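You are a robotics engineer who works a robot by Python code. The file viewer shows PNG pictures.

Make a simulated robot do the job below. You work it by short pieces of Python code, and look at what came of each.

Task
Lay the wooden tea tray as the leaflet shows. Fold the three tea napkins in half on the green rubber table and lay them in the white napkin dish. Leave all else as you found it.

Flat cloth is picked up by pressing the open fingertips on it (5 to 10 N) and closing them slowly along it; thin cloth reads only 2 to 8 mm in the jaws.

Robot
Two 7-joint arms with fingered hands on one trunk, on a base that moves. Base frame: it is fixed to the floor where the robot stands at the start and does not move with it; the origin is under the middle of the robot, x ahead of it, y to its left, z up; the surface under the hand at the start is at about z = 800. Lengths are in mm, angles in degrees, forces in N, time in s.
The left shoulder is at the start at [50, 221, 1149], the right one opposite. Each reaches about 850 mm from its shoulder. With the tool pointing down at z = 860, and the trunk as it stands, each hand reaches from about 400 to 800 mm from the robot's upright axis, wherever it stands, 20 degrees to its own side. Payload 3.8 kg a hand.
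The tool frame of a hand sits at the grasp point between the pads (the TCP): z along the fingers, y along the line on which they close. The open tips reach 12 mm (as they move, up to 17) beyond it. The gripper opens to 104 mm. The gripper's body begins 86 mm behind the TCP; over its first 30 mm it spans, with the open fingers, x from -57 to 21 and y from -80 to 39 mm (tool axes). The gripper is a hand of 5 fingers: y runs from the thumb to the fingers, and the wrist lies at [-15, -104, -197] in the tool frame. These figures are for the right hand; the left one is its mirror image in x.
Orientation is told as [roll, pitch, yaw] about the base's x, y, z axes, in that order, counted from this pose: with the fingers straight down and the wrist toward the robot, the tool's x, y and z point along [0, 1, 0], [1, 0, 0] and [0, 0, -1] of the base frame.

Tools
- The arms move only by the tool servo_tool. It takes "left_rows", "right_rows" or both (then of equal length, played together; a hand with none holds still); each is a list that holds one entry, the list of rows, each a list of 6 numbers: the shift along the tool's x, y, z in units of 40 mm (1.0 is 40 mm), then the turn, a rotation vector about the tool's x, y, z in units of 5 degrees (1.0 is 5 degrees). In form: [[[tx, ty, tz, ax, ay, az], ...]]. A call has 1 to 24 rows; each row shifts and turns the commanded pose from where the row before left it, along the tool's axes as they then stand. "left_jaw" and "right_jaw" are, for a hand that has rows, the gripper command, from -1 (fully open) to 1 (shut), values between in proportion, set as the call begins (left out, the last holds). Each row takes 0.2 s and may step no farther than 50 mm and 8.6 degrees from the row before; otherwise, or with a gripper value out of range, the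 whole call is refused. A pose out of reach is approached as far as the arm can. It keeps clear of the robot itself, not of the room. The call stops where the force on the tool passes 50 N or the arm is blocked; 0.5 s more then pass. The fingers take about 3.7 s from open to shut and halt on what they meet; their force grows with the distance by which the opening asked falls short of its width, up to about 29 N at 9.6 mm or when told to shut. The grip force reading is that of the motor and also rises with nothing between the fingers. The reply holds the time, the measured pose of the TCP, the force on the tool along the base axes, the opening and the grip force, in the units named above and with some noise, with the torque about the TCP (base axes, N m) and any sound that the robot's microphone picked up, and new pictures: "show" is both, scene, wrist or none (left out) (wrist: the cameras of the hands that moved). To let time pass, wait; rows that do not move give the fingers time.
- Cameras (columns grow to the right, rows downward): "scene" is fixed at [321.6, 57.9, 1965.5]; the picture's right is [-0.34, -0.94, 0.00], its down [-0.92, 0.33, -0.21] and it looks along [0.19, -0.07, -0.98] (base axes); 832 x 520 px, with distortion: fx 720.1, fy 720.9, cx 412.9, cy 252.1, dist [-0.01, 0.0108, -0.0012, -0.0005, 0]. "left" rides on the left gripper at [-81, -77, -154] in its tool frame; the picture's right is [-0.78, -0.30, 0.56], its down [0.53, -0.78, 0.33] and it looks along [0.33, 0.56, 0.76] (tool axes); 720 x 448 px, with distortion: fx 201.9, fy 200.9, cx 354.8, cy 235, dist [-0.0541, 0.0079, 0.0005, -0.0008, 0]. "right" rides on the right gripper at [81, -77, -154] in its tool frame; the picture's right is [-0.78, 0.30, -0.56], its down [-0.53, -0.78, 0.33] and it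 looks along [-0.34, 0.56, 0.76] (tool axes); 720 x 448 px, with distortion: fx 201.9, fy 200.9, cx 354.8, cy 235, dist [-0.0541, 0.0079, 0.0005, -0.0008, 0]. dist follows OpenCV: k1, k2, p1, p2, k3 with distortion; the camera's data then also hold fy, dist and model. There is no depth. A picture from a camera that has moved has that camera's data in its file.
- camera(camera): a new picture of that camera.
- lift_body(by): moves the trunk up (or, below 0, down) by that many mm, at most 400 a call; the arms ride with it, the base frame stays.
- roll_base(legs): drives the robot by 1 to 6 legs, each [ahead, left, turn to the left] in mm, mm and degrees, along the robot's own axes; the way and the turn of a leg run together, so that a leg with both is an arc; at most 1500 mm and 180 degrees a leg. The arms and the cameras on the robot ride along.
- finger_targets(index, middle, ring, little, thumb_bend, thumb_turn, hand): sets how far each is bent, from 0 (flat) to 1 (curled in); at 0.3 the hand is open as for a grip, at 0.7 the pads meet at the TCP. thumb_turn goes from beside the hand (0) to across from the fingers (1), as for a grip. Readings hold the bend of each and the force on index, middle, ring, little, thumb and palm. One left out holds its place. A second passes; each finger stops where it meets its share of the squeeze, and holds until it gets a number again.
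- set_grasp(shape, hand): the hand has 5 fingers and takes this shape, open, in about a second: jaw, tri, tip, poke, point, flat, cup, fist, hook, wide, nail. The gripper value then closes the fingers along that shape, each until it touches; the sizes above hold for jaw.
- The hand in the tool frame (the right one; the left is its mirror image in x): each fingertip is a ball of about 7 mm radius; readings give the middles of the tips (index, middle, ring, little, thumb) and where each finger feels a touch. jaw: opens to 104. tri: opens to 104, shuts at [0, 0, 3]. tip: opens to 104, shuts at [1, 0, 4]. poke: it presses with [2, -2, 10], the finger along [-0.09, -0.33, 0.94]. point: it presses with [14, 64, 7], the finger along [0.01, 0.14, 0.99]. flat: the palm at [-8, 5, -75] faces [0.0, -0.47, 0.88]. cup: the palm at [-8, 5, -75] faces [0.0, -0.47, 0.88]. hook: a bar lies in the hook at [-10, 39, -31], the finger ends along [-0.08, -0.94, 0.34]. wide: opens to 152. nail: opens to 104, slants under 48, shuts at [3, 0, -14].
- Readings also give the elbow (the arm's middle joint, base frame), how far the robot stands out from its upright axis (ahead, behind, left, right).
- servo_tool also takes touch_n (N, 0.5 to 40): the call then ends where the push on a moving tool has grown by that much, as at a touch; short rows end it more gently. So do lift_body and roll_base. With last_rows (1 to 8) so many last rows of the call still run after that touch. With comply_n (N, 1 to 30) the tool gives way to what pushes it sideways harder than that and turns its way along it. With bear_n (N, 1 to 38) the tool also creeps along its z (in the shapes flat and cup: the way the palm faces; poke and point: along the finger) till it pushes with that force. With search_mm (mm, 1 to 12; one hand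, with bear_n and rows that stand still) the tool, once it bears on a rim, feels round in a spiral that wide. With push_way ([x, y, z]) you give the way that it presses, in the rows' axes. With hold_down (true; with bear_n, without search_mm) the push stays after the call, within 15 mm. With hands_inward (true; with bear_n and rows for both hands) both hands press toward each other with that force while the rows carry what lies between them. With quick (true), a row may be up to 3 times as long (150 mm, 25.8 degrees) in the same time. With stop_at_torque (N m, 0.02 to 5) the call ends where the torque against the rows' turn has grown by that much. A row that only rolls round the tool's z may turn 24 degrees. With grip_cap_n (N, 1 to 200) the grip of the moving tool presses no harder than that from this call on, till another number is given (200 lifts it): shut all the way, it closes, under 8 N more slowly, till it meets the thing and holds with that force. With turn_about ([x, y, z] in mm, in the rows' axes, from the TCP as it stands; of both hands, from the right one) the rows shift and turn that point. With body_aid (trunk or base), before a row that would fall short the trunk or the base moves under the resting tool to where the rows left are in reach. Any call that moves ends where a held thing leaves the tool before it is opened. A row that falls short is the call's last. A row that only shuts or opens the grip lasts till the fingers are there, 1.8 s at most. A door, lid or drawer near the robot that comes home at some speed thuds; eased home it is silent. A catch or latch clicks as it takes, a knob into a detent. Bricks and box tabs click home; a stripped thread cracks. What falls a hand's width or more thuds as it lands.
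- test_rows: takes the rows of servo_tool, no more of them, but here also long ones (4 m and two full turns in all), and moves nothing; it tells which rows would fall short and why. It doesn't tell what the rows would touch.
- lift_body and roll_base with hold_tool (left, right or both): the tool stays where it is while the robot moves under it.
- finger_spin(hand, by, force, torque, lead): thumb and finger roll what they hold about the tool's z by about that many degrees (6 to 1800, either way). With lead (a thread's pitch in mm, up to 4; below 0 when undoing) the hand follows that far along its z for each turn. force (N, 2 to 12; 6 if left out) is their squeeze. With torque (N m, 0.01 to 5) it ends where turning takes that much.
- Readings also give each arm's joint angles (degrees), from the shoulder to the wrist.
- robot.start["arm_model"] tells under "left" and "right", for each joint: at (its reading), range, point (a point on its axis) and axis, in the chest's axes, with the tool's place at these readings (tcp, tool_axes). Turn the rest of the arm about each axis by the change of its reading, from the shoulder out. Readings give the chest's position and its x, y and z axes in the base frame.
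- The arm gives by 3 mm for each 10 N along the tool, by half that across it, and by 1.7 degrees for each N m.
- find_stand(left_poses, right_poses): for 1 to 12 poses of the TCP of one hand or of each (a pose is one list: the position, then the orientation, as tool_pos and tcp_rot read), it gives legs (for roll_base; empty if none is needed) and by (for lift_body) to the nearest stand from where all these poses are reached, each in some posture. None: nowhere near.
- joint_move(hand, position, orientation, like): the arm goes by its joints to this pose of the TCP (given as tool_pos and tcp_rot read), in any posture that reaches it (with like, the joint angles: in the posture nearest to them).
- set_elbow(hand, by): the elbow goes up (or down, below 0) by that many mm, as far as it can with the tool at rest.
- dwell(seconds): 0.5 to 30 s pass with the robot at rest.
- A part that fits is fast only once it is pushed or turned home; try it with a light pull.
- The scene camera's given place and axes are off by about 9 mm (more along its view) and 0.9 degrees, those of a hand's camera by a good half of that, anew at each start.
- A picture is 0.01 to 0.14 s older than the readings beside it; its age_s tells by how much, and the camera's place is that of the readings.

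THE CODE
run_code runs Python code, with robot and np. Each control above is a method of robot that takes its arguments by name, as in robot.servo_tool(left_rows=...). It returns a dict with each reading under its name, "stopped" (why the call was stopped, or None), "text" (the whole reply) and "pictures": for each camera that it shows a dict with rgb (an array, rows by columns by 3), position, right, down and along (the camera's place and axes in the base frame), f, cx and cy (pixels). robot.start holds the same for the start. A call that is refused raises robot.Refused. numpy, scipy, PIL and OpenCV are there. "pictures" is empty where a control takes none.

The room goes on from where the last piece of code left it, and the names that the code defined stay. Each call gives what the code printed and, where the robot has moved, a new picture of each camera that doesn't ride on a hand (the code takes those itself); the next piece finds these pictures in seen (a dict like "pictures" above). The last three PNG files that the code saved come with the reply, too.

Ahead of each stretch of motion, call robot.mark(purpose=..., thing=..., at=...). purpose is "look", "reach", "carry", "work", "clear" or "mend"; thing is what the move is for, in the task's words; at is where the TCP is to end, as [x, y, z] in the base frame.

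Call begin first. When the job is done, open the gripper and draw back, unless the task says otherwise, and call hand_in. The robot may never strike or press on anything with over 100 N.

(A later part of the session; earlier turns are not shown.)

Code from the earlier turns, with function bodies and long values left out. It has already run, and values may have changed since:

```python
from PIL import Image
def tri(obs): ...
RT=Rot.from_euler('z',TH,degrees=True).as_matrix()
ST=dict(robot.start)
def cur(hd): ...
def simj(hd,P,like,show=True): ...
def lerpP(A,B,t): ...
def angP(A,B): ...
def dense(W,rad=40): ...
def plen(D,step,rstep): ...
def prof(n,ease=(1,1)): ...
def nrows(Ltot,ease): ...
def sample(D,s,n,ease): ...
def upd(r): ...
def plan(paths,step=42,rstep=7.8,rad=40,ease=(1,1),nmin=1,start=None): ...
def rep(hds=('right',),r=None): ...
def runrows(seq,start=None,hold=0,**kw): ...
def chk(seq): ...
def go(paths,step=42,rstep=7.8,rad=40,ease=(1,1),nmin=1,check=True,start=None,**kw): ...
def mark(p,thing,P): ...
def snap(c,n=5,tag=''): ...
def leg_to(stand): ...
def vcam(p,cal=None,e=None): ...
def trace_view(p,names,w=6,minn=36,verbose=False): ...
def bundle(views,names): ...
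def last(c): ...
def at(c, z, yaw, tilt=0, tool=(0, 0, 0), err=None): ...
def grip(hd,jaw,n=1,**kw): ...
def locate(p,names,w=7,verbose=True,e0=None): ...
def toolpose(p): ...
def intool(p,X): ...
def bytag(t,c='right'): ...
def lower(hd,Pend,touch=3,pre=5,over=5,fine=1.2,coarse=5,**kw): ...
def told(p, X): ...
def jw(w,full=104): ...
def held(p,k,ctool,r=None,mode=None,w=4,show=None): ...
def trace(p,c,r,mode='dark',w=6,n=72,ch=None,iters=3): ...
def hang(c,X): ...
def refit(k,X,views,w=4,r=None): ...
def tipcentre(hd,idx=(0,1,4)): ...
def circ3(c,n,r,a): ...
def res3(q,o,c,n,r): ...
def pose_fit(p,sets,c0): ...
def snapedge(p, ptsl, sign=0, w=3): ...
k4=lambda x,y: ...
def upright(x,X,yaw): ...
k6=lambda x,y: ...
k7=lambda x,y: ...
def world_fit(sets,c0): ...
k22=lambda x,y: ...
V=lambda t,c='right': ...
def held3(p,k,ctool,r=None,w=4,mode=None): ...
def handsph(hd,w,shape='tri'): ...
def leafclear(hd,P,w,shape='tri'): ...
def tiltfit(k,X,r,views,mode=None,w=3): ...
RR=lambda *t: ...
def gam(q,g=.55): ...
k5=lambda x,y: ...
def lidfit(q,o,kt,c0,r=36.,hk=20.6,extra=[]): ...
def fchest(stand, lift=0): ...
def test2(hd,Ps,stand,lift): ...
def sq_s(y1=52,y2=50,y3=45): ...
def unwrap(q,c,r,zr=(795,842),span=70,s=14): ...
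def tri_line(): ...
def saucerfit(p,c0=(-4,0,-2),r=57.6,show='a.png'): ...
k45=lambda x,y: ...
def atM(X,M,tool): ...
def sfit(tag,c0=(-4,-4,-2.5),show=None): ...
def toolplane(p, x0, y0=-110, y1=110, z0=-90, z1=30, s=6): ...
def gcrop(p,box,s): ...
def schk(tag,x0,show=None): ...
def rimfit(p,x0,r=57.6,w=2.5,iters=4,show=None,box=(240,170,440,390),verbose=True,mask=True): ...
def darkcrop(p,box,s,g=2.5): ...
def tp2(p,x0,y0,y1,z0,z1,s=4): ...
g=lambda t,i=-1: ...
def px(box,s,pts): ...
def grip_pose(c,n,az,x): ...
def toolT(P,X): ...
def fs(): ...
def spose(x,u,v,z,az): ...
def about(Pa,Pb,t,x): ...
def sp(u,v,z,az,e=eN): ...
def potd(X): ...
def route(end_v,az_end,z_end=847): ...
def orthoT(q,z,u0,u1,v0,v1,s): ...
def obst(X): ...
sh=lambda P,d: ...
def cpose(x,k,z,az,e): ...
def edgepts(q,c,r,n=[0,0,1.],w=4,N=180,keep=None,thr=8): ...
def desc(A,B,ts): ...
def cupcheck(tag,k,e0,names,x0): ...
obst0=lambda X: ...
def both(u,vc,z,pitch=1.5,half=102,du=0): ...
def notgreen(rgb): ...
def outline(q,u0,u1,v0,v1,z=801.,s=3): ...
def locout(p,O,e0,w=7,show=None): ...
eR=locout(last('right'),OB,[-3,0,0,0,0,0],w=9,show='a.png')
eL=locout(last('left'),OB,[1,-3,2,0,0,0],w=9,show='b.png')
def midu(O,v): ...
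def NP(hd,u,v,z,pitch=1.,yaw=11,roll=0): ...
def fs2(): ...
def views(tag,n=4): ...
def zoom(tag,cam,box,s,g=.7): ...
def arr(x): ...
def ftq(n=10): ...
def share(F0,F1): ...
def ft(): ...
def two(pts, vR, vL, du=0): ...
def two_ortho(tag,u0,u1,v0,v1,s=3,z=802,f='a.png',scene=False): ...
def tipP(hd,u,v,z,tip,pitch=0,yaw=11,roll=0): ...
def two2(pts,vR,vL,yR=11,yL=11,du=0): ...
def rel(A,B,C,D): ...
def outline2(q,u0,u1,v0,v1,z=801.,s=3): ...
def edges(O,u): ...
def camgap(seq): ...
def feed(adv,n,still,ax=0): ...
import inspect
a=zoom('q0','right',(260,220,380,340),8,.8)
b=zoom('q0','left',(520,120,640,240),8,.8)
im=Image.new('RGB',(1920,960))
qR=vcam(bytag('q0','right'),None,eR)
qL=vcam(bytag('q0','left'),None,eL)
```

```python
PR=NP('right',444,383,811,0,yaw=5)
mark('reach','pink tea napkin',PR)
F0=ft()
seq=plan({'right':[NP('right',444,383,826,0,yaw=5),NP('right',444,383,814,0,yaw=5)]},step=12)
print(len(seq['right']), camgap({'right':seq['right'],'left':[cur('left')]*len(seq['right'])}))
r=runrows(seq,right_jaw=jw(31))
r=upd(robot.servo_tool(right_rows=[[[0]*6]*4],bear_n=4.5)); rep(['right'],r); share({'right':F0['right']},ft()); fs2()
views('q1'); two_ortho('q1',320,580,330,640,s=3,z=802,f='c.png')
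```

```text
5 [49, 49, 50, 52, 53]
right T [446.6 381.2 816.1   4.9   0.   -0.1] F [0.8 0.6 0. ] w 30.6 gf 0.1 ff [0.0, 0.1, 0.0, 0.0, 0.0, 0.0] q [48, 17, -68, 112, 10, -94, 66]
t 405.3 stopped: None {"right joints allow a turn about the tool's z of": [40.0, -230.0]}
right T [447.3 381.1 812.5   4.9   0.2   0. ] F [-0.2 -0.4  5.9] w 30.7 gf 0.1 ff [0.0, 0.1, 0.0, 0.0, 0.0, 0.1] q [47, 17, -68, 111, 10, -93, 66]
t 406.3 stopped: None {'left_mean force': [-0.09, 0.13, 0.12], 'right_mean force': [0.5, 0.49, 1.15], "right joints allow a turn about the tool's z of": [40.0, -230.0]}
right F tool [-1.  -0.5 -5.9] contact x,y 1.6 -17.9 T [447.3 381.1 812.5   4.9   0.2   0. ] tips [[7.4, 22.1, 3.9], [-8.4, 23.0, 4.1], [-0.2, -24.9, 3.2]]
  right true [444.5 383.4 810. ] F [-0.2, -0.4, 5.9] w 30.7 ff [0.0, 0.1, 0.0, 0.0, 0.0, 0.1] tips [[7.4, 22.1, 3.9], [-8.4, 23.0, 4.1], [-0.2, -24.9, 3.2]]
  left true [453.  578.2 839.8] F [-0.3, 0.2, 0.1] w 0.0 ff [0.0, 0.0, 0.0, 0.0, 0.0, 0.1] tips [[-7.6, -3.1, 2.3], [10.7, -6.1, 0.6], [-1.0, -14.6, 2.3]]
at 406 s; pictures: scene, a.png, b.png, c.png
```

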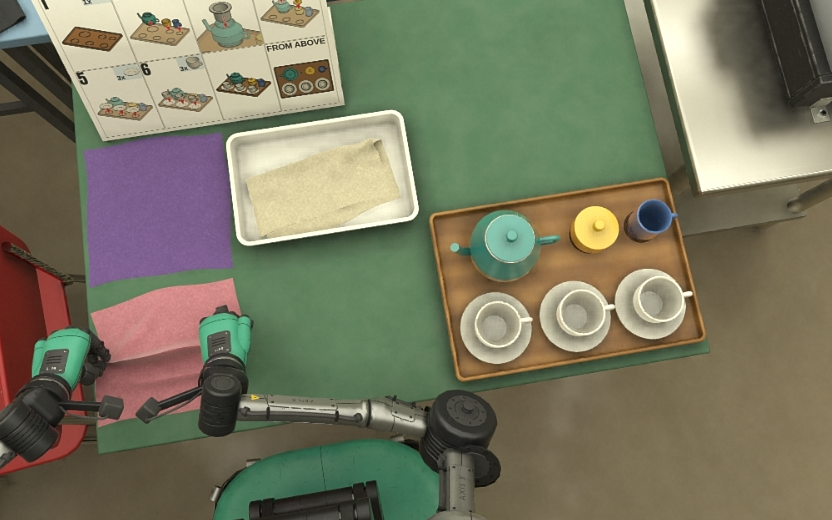

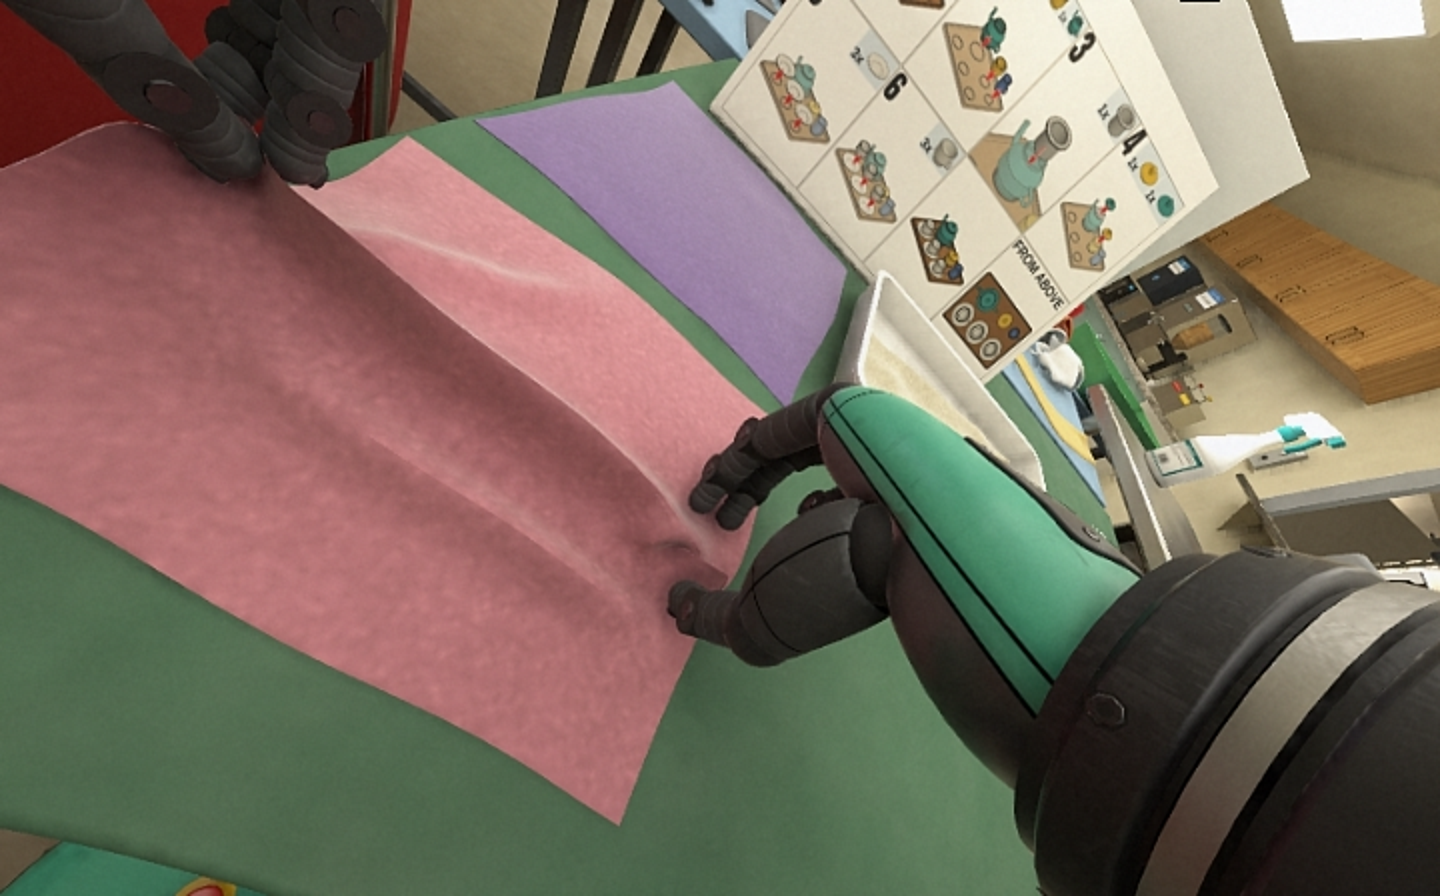

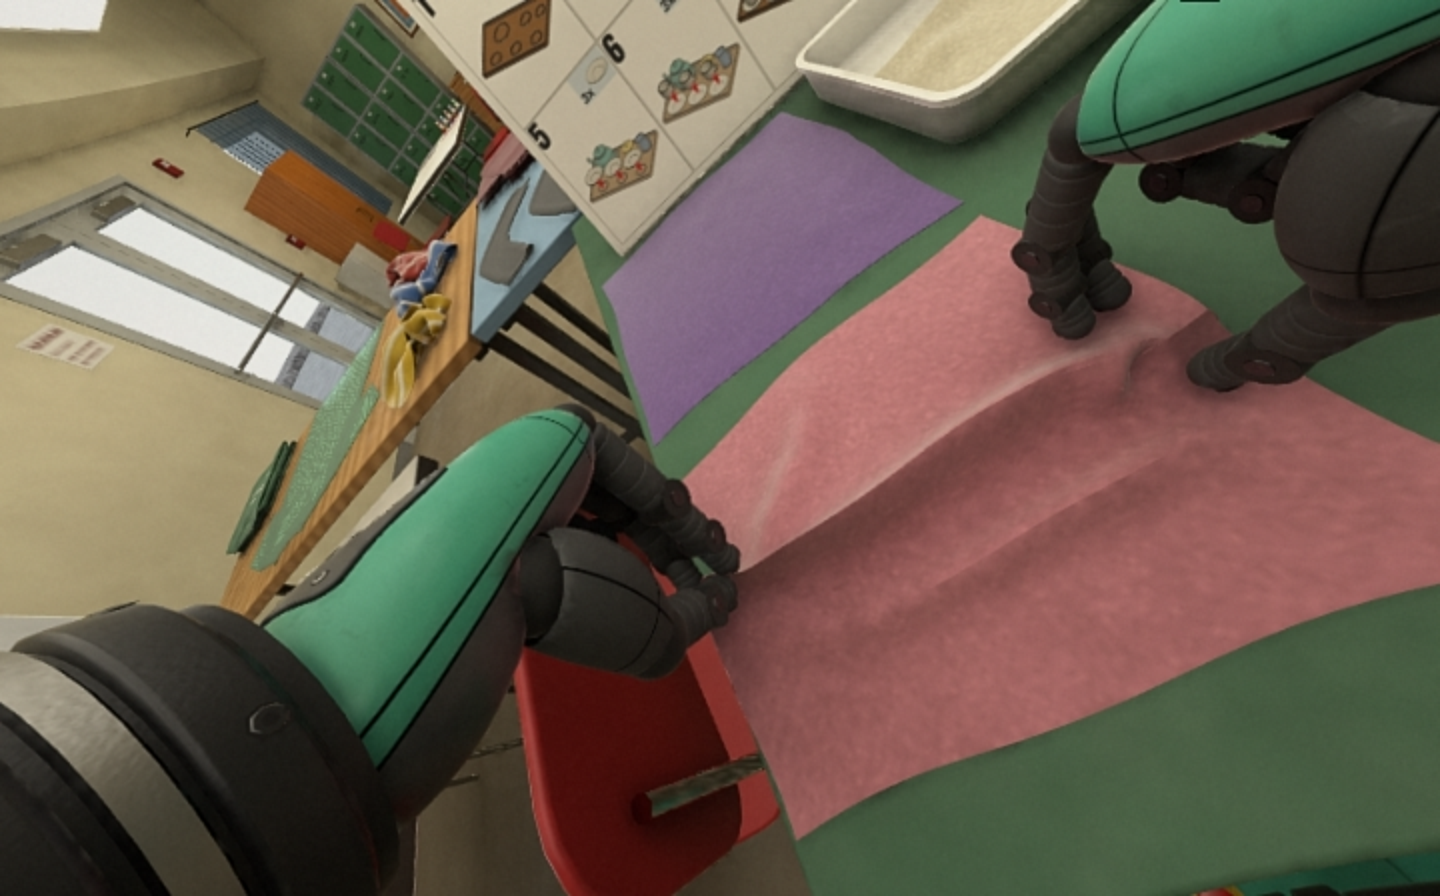

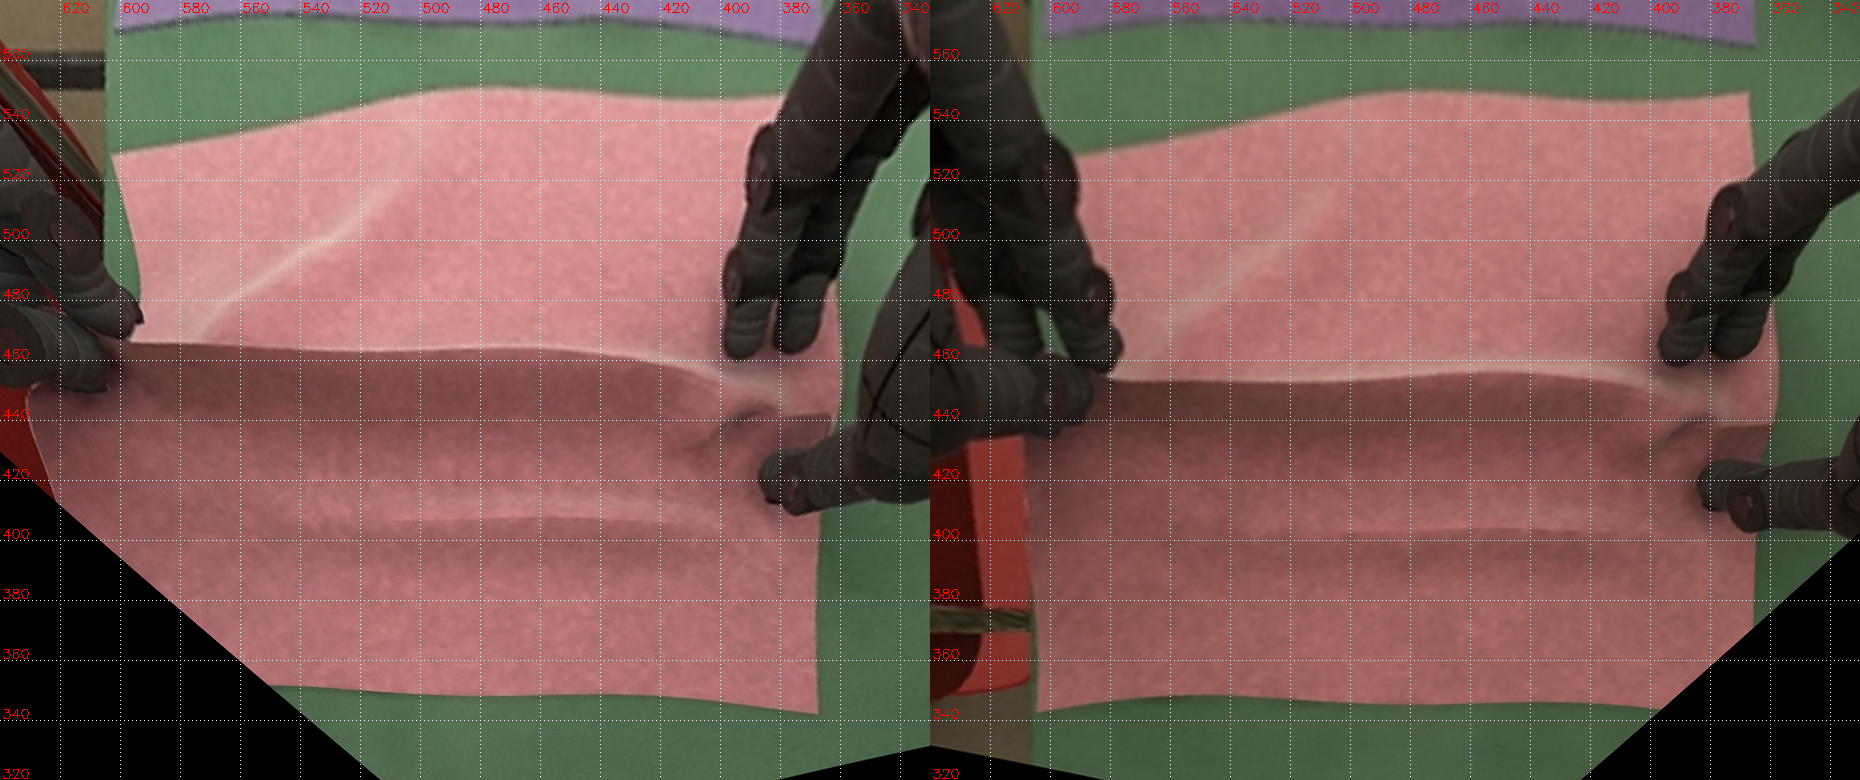

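```python
print(NP('right',444,383,811,6,yaw=5)[1].round(3))
print(cur('right')[1].round(4))
print(ST['right_tcp_rot'],ST['right_torque'],F0['right'])
```

```text
[[ 0.1  1.   0.1]
 [ 1.  -0.1 -0. ]
 [ 0.   0.1 -1. ]]
[[ 0.1  1.   0. ]
 [ 1.  -0.1 -0. ]
 [ 0.   0.  -1. ]]
[0.0, -0.2, -5.2] [-0.07, 0.16, -0.05] [ 0.4  0.5  0.  -0.1  0.1 -0.1]
at 406 s; pictures: none, as the robot has not moved
```

```python
mark('work','pink tea napkin',cur('right'))
r=upd(robot.servo_tool(right_rows=[[[0,0,0,0.13,0,0],[0]*6]],bear_n=5)); rep(['right'],r); share({'right':F0['right']},ft())
```

```text
right T [447.9 380.7 812.4   4.8  -0.3  -0.3] F [ 0.8 -0.3  4.1] w 30.4 gf 0.0 ff [0.0, 0.0, 0.0, 0.0, 0.0, 0.0] q [48, 17, -68, 111, 10, -94, 65]
t 407.1 stopped: None {"right joints allow a turn about the tool's z of": [40.0, -230.0]}
right F tool [-0.8  0.5 -4.1] contact x,y 11.4 22.5 T [447.9 380.7 812.4   4.8  -0.3  -0.3] tips [[8.9, 22.1, 3.5], [-9.2, 23.0, 4.0], [0.7, -22.5, 3.6]]
at 407 s; pictures: scene
```

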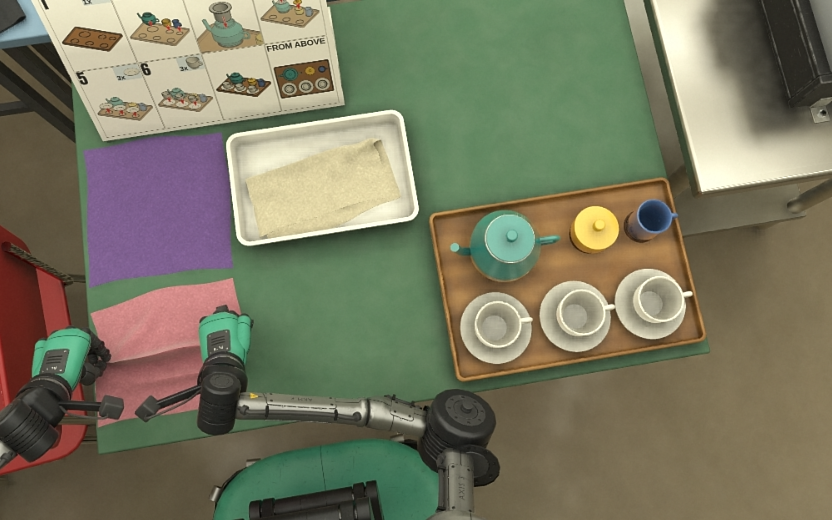

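```python
r=upd(robot.servo_tool(right_rows=[[[0,0,0,-0.03,0,0]]+[[0]*6]*8],right_jaw=1,bear_n=5,grip_cap_n=12)); rep(['right'],r); share({'right':F0['right']},ft()); fs2()
views('q2'); two_ortho('q2',320,580,330,640,s=3,z=802,f='c.png')
```

```text
right T [447.4 381.  812.7   4.9  -0.4  -0.3] F [1.  1.  3.9] w 2.6 gf 12.0 ff [0.0, 0.0, 0.0, 0.0, 0.0, 0.0] q [48, 17, -68, 111, 10, -94, 65]
t 409.5 stopped: None {'left_mean force': [-0.02, 0.18, 0.09], 'right_mean force': [1.34, 0.1, 5.03], "right joints allow a turn about the tool's z of": [40.0, -230.0]}
right F tool [ 0.5  0.5 -3.9] contact x,y 1.6 3.6 T [447.4 381.  812.7   4.9  -0.4  -0.3] tips [[8.5, 12.8, 2.1], [-8.9, 5.9, 4.4], [2.0, -3.1, 1.7]]
  right true [444.7 383.2 810.2] F [1.0, 1.0, 3.9] w 2.6 ff [0.0, 0.0, 0.0, 0.0, 0.0, 0.0] tips [[8.5, 12.8, 2.1], [-8.9, 5.9, 4.4], [2.0, -3.1, 1.7]]
  left true [453.2 578.3 839.6] F [-0.1, 0.1, 0.0] w 0.0 ff [0.0, 0.0, 0.1, 0.0, 0.1, 0.1] tips [[-7.6, -3.1, 2.3], [10.7, -6.1, 0.6], [-1.0, -14.6, 2.3]]
at 409 s; pictures: scene, a.png, b.png, c.png
```

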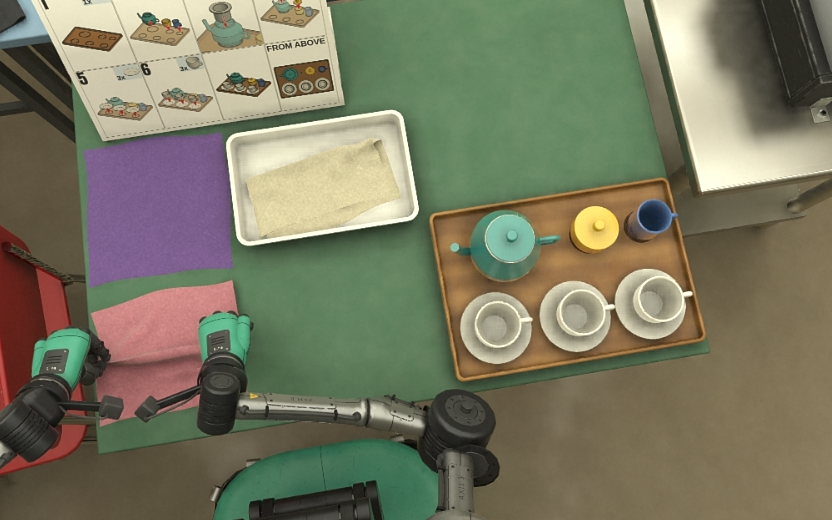

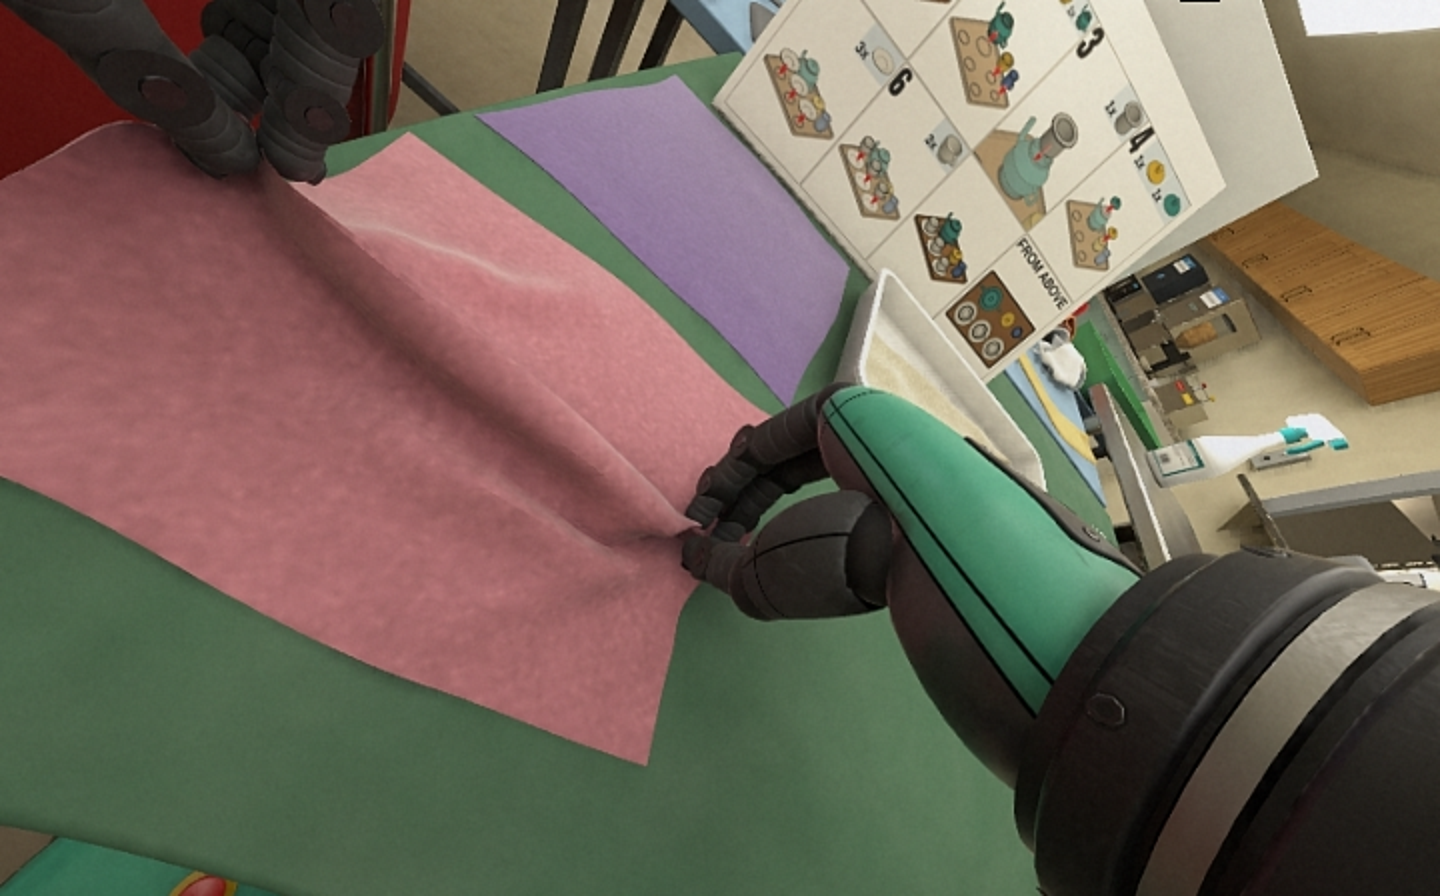

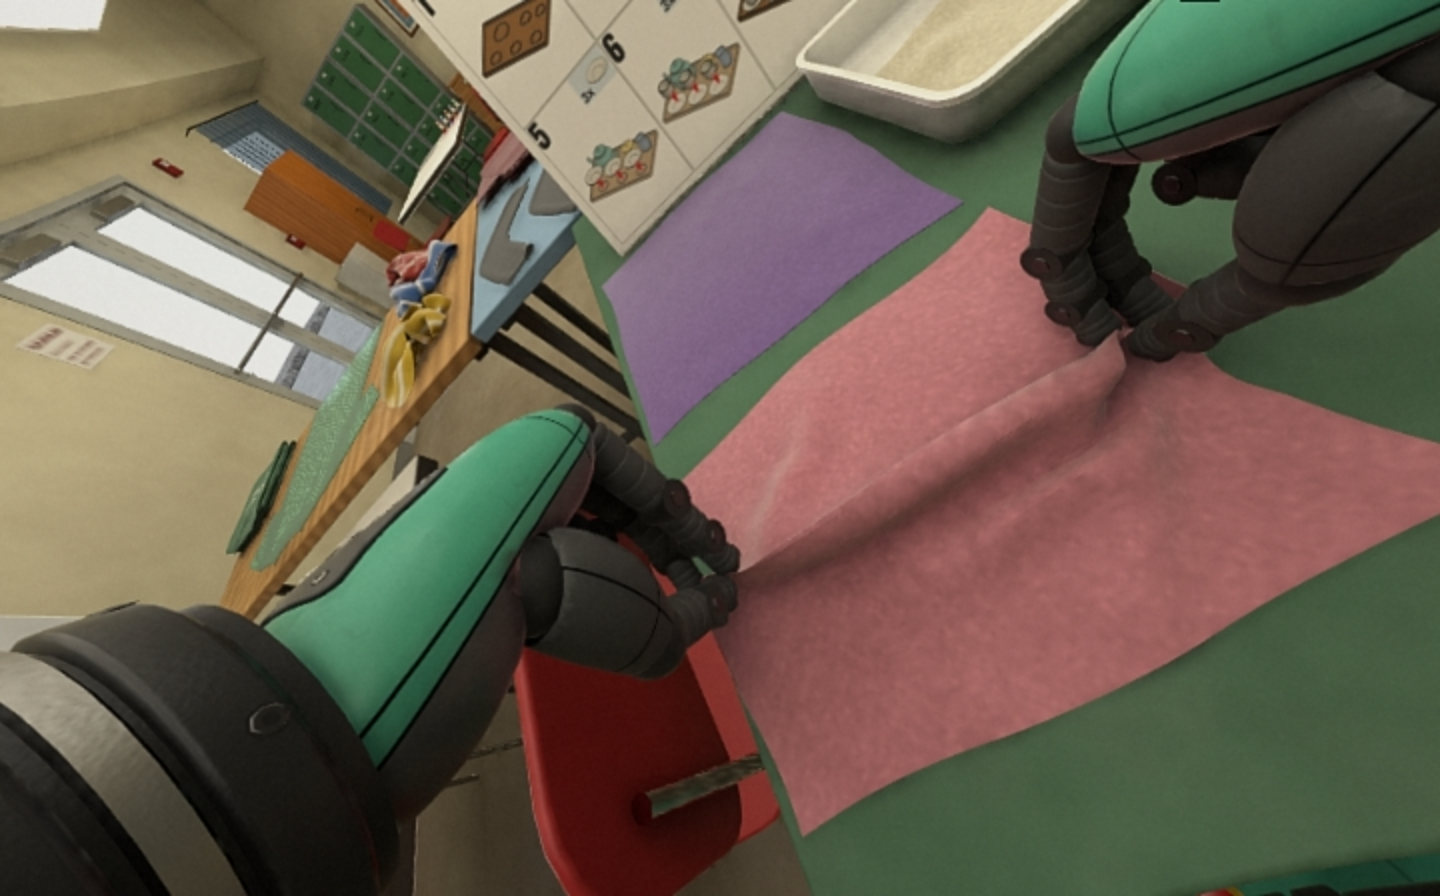

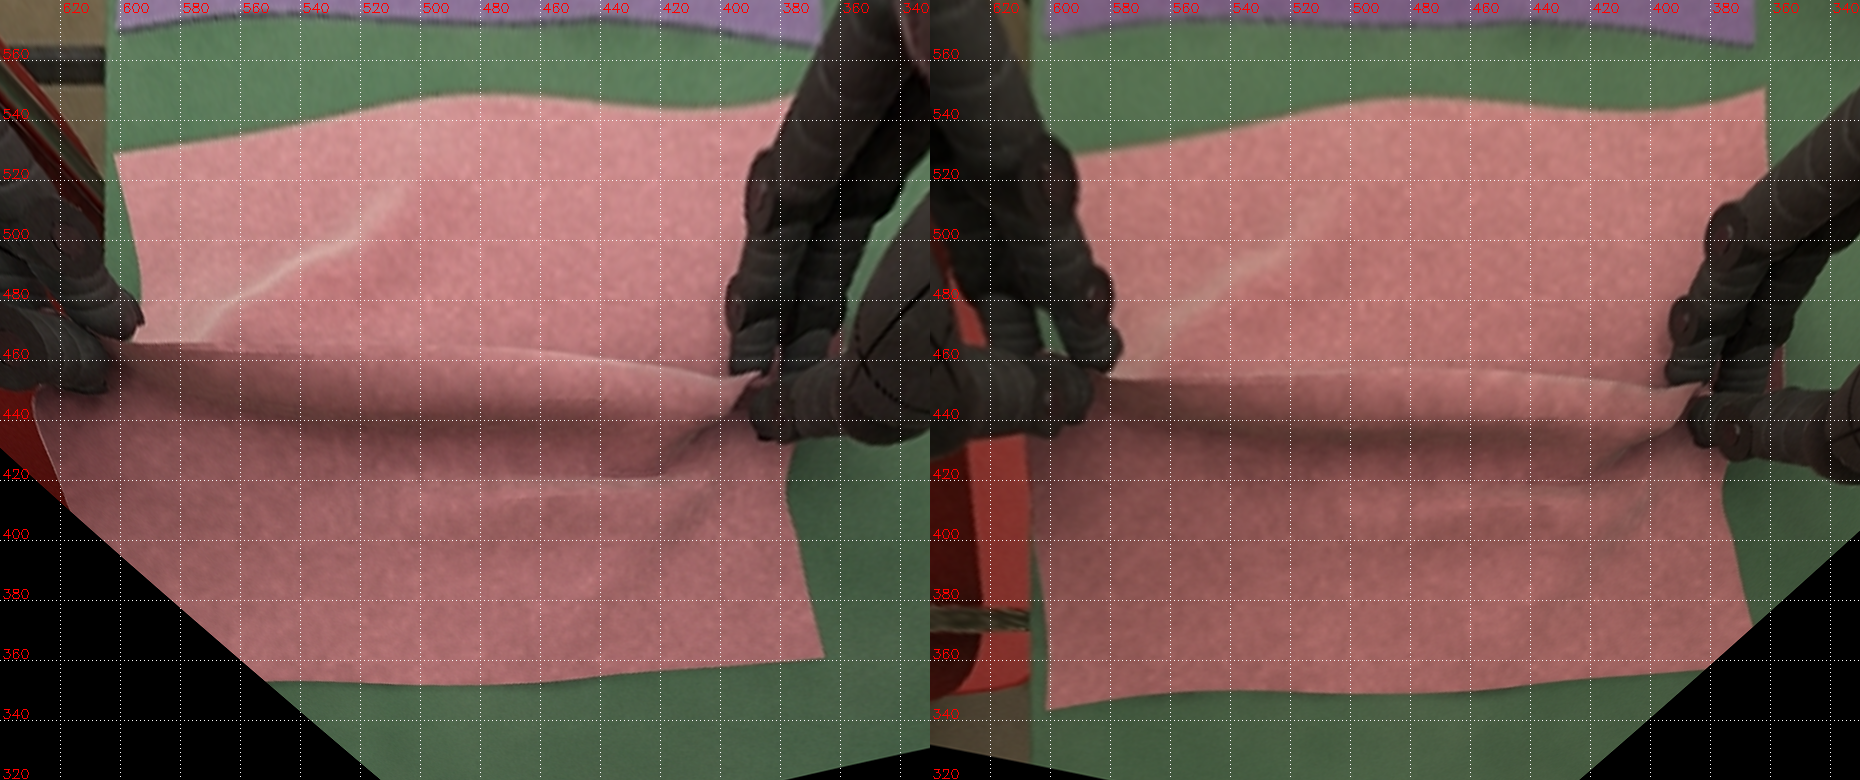

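```python
WR=[NP('right',444.7,383,826,0,yaw=6),NP('right',445,382,870,0,yaw=10),NP('right',445,381,945,0,yaw=11)]
WL=[NP('left',453,578,846,0,yaw=5),NP('left',453,577,878,0,yaw=9),NP('left',453,576,945,0,yaw=11)]
seq=plan({'right':WR,'left':WL},step=16,rad=30)
print(len(seq['right']),camgap(seq)); print(chk(seq))
mark('work','pink tea napkin',WR[-1])
r=runrows(seq); fs2()
views('q3')
```

```text
11 [55, 56, 59, 61, 63, 64, 64, 64, 65, 66, 66]
every row is in reach
right T [447.4 379.1 945.1  11.   -0.3   0.1] F [ 0.5  0.5 -0.6] w 2.4 gf 12.7 ff [0.0, 0.0, 0.1, 0.1, 0.1, 0.1] q [58, 13, -57, 118, 23, -107, 57]
left T [449.9 576.4 946.1 -11.    0.1   0.1] F [-0.1  0.1 -0.1] w 0.0 gf 11.9 ff [0.0, 0.1, 0.1, 0.0, 0.1, 0.1] q [71, 85, -64, 135, 63, -63, 44]
t 412.2 stopped: None {"left joints allow a turn about the tool's z of": [210.0, -120.0], "right joints allow a turn about the tool's z of": [110.0, -230.0]}
  right true [444.7 381.4 942.6] F [0.5, 0.5, -0.6] w 2.4 ff [0.0, 0.0, 0.1, 0.1, 0.1, 0.1] tips [[8.7, 14.5, 1.6], [-8.9, 5.9, 4.4], [2.4, -2.1, 2.0]]
  left true [452.4 576.1 945. ] F [-0.1, 0.1, -0.1] w 0.0 ff [0.0, 0.1, 0.1, 0.0, 0.1, 0.1] tips [[-7.6, -3.1, 2.3], [10.7, -6.1, 0.6], [-1.0, -14.6, 2.3]]
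at 413 s; pictures: scene, a.png, b.png
```

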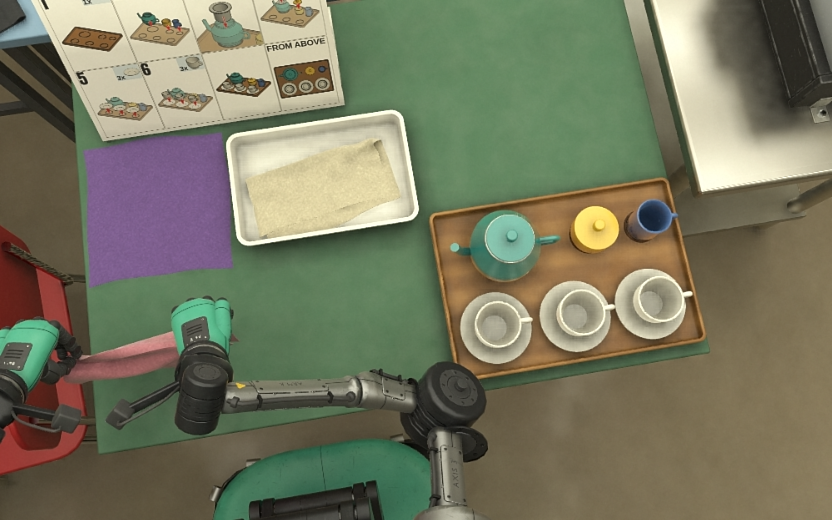

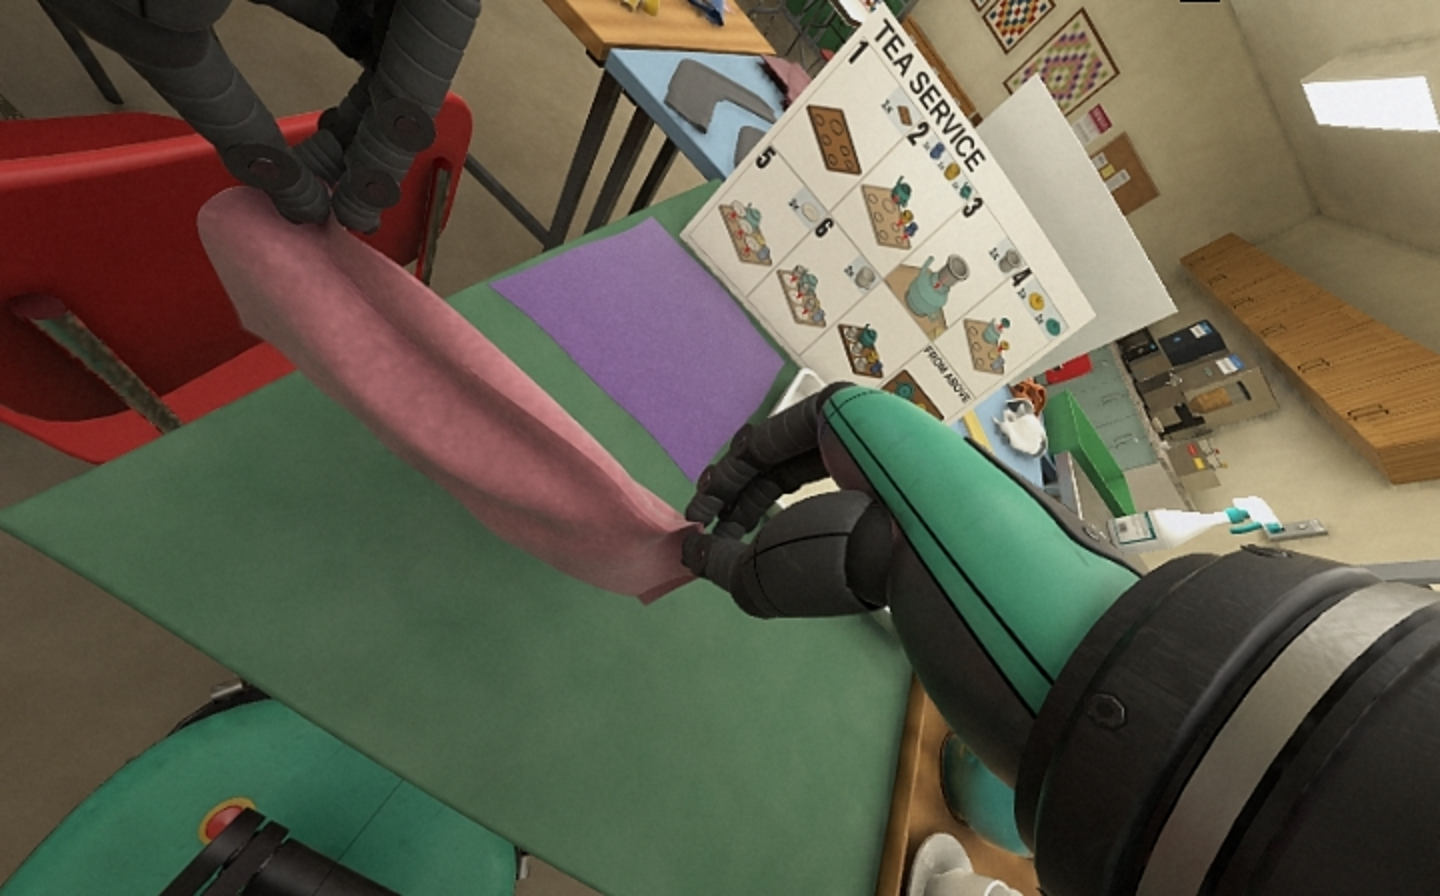

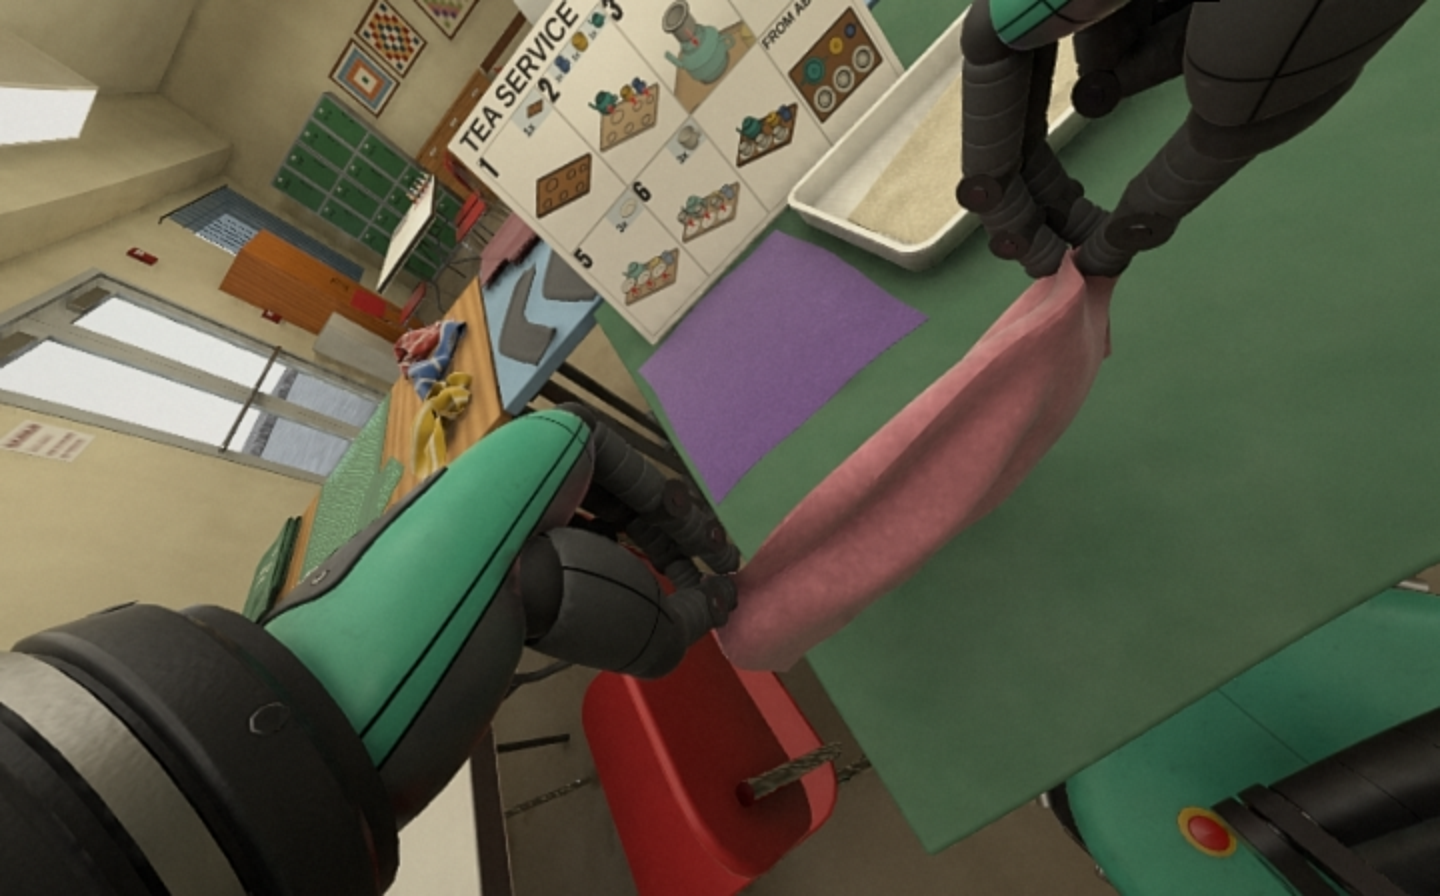

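```python
qR=vcam(bytag('q3','right'),None,eR); qL=vcam(bytag('q3','left'),None,eL)
def T3(pr,pl,qR=None,qL=None):
    X,e=tri([(qR,np.array(pr)/2-.25),(qL,np.array(pl)/2-.25)]); print(np.round(RT.T@X,1),e); return RT.T@X
T3((243,327),(790,670),qR,qL); T3((645,603),(1108,355),qR,qL)
a=zoom('q3','right',(80,70,380,330),3,.8); b=zoom('q3','left',(330,100,630,360),3,.8); c=zoom('q3','scene',(20,270,280,430),4,.8)
Image.fromarray(np.hstack([a,b])).save('a.png'); Image.fromarray(c).save('b.png')
print(ST['right_elbow'] if 'right_elbow' in ST else [k for k in ST])
```

```text
[408.  593.9 874.7] [array([-1.7,  0.6]), array([-0.5, -1.2])]
[436.7 361.7 854.6] [array([ 0., -0.]), array([0. , 0.1])]
[299.8, 13.8, 975.0]
at 413 s; pictures: a.png, b.png
```

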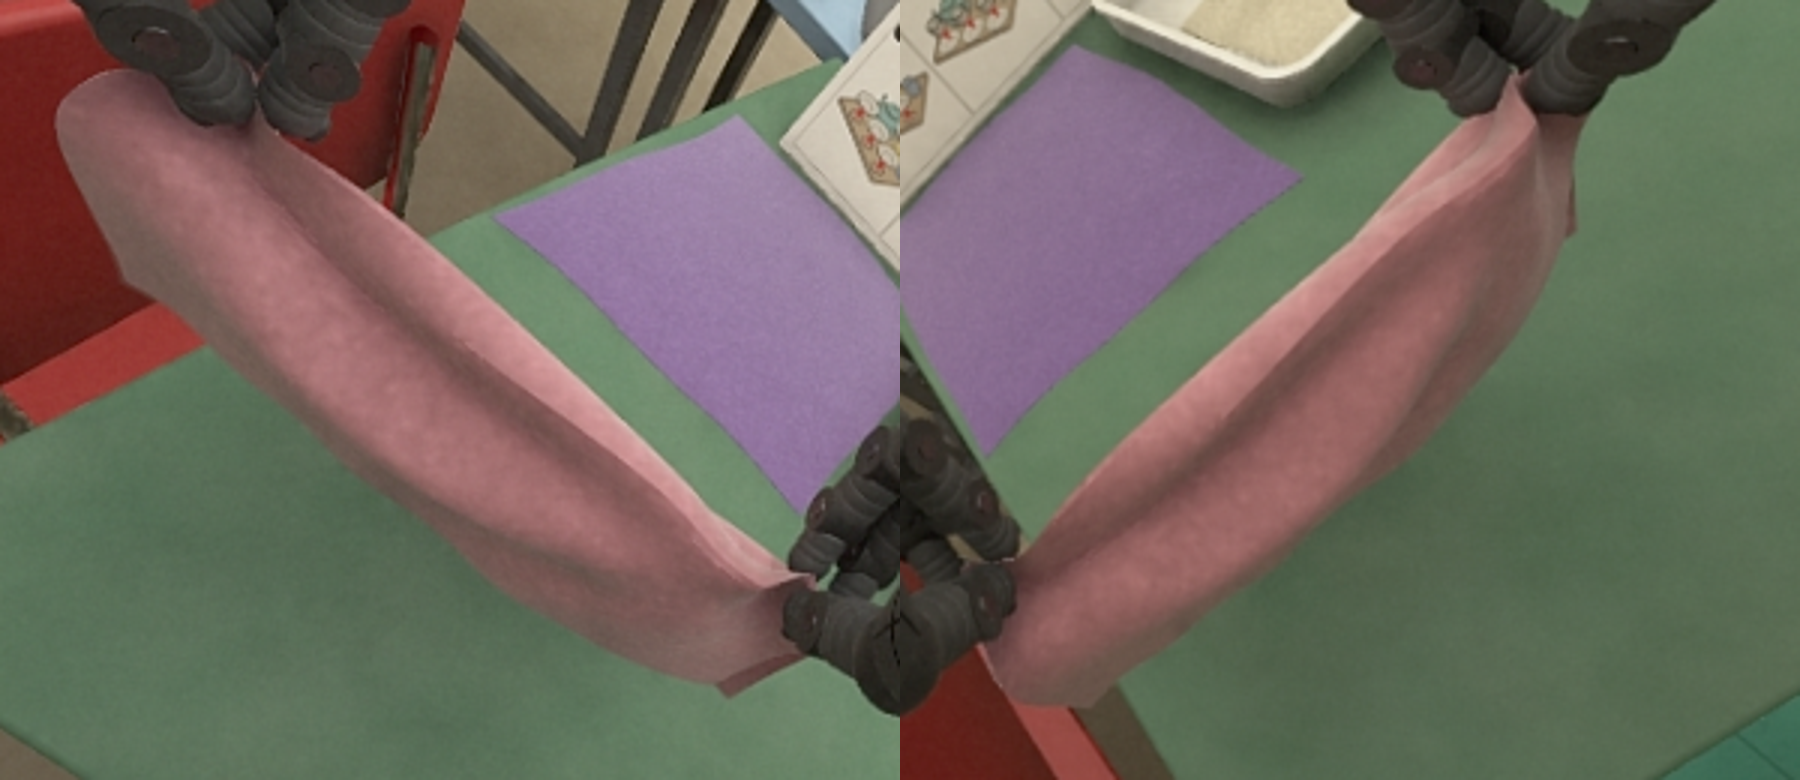

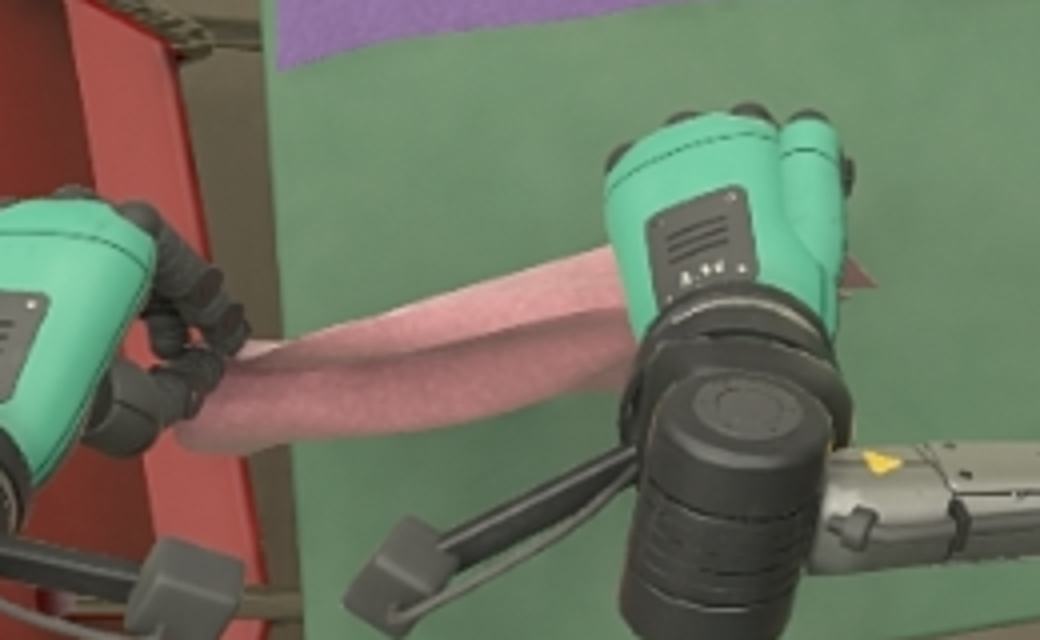

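```python
W={'right':[NP('right',420,118,940,-2)],'left':[NP('left',429,314,940,-2)]}
seq=plan(W,step=30,ease=(2,2))
print(len(seq['right']),min(camgap(seq))); print(chk(seq))
mark('work','pink tea napkin',NP('right',517,118,818,0))
r=runrows(seq); fs2()
print('elbows',[np.round(RT.T@np.array(ST[h+'_elbow'])) for h in ('right','left')])
views('q4')
```

```text
11 65
every row is in reach
right T [423.  115.3 942.7  11.2  -1.9   0. ] F [ 0.8  1.  -0.5] w 2.4 gf 11.8 ff [0.0, 0.1, 0.0, 0.0, 0.1, 0.0] q [26, 66, -15, 140, 55, -83, 40]
left T [425.9 314.4 941.3 -10.9  -1.9   0. ] F [-0.2 -0.1  0.1] w 0.0 gf 12.5 ff [0.0, 0.0, 0.0, 0.0, 0.1, 0.0] q [79, 29, -75, 125, 45, -97, 76]
t 415.8 stopped: None {"left joints allow a turn about the tool's z of": [230.0, -100.0], "right joints allow a turn about the tool's z of": [130.0, -220.0]}
  right true [420.3 117.5 940.2] F [0.8, 1.0, -0.5] w 2.4 ff [0.0, 0.1, 0.0, 0.0, 0.1, 0.0] tips [[8.7, 14.5, 1.6], [-8.9, 5.9, 4.4], [2.4, -2.1, 2.0]]
  left true [428.4 314.1 940.2] F [-0.2, -0.1, 0.1] w 0.0 ff [0.0, 0.0, 0.0, 0.0, 0.1, 0.0] tips [[-7.6, -3.1, 2.3], [10.7, -6.1, 0.6], [-1.0, -14.6, 2.3]]
elbows [array([ 125., -154., 1038.]), array([ 320.,  668., 1070.])]
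at 416 s; pictures: scene, a.png, b.png
```

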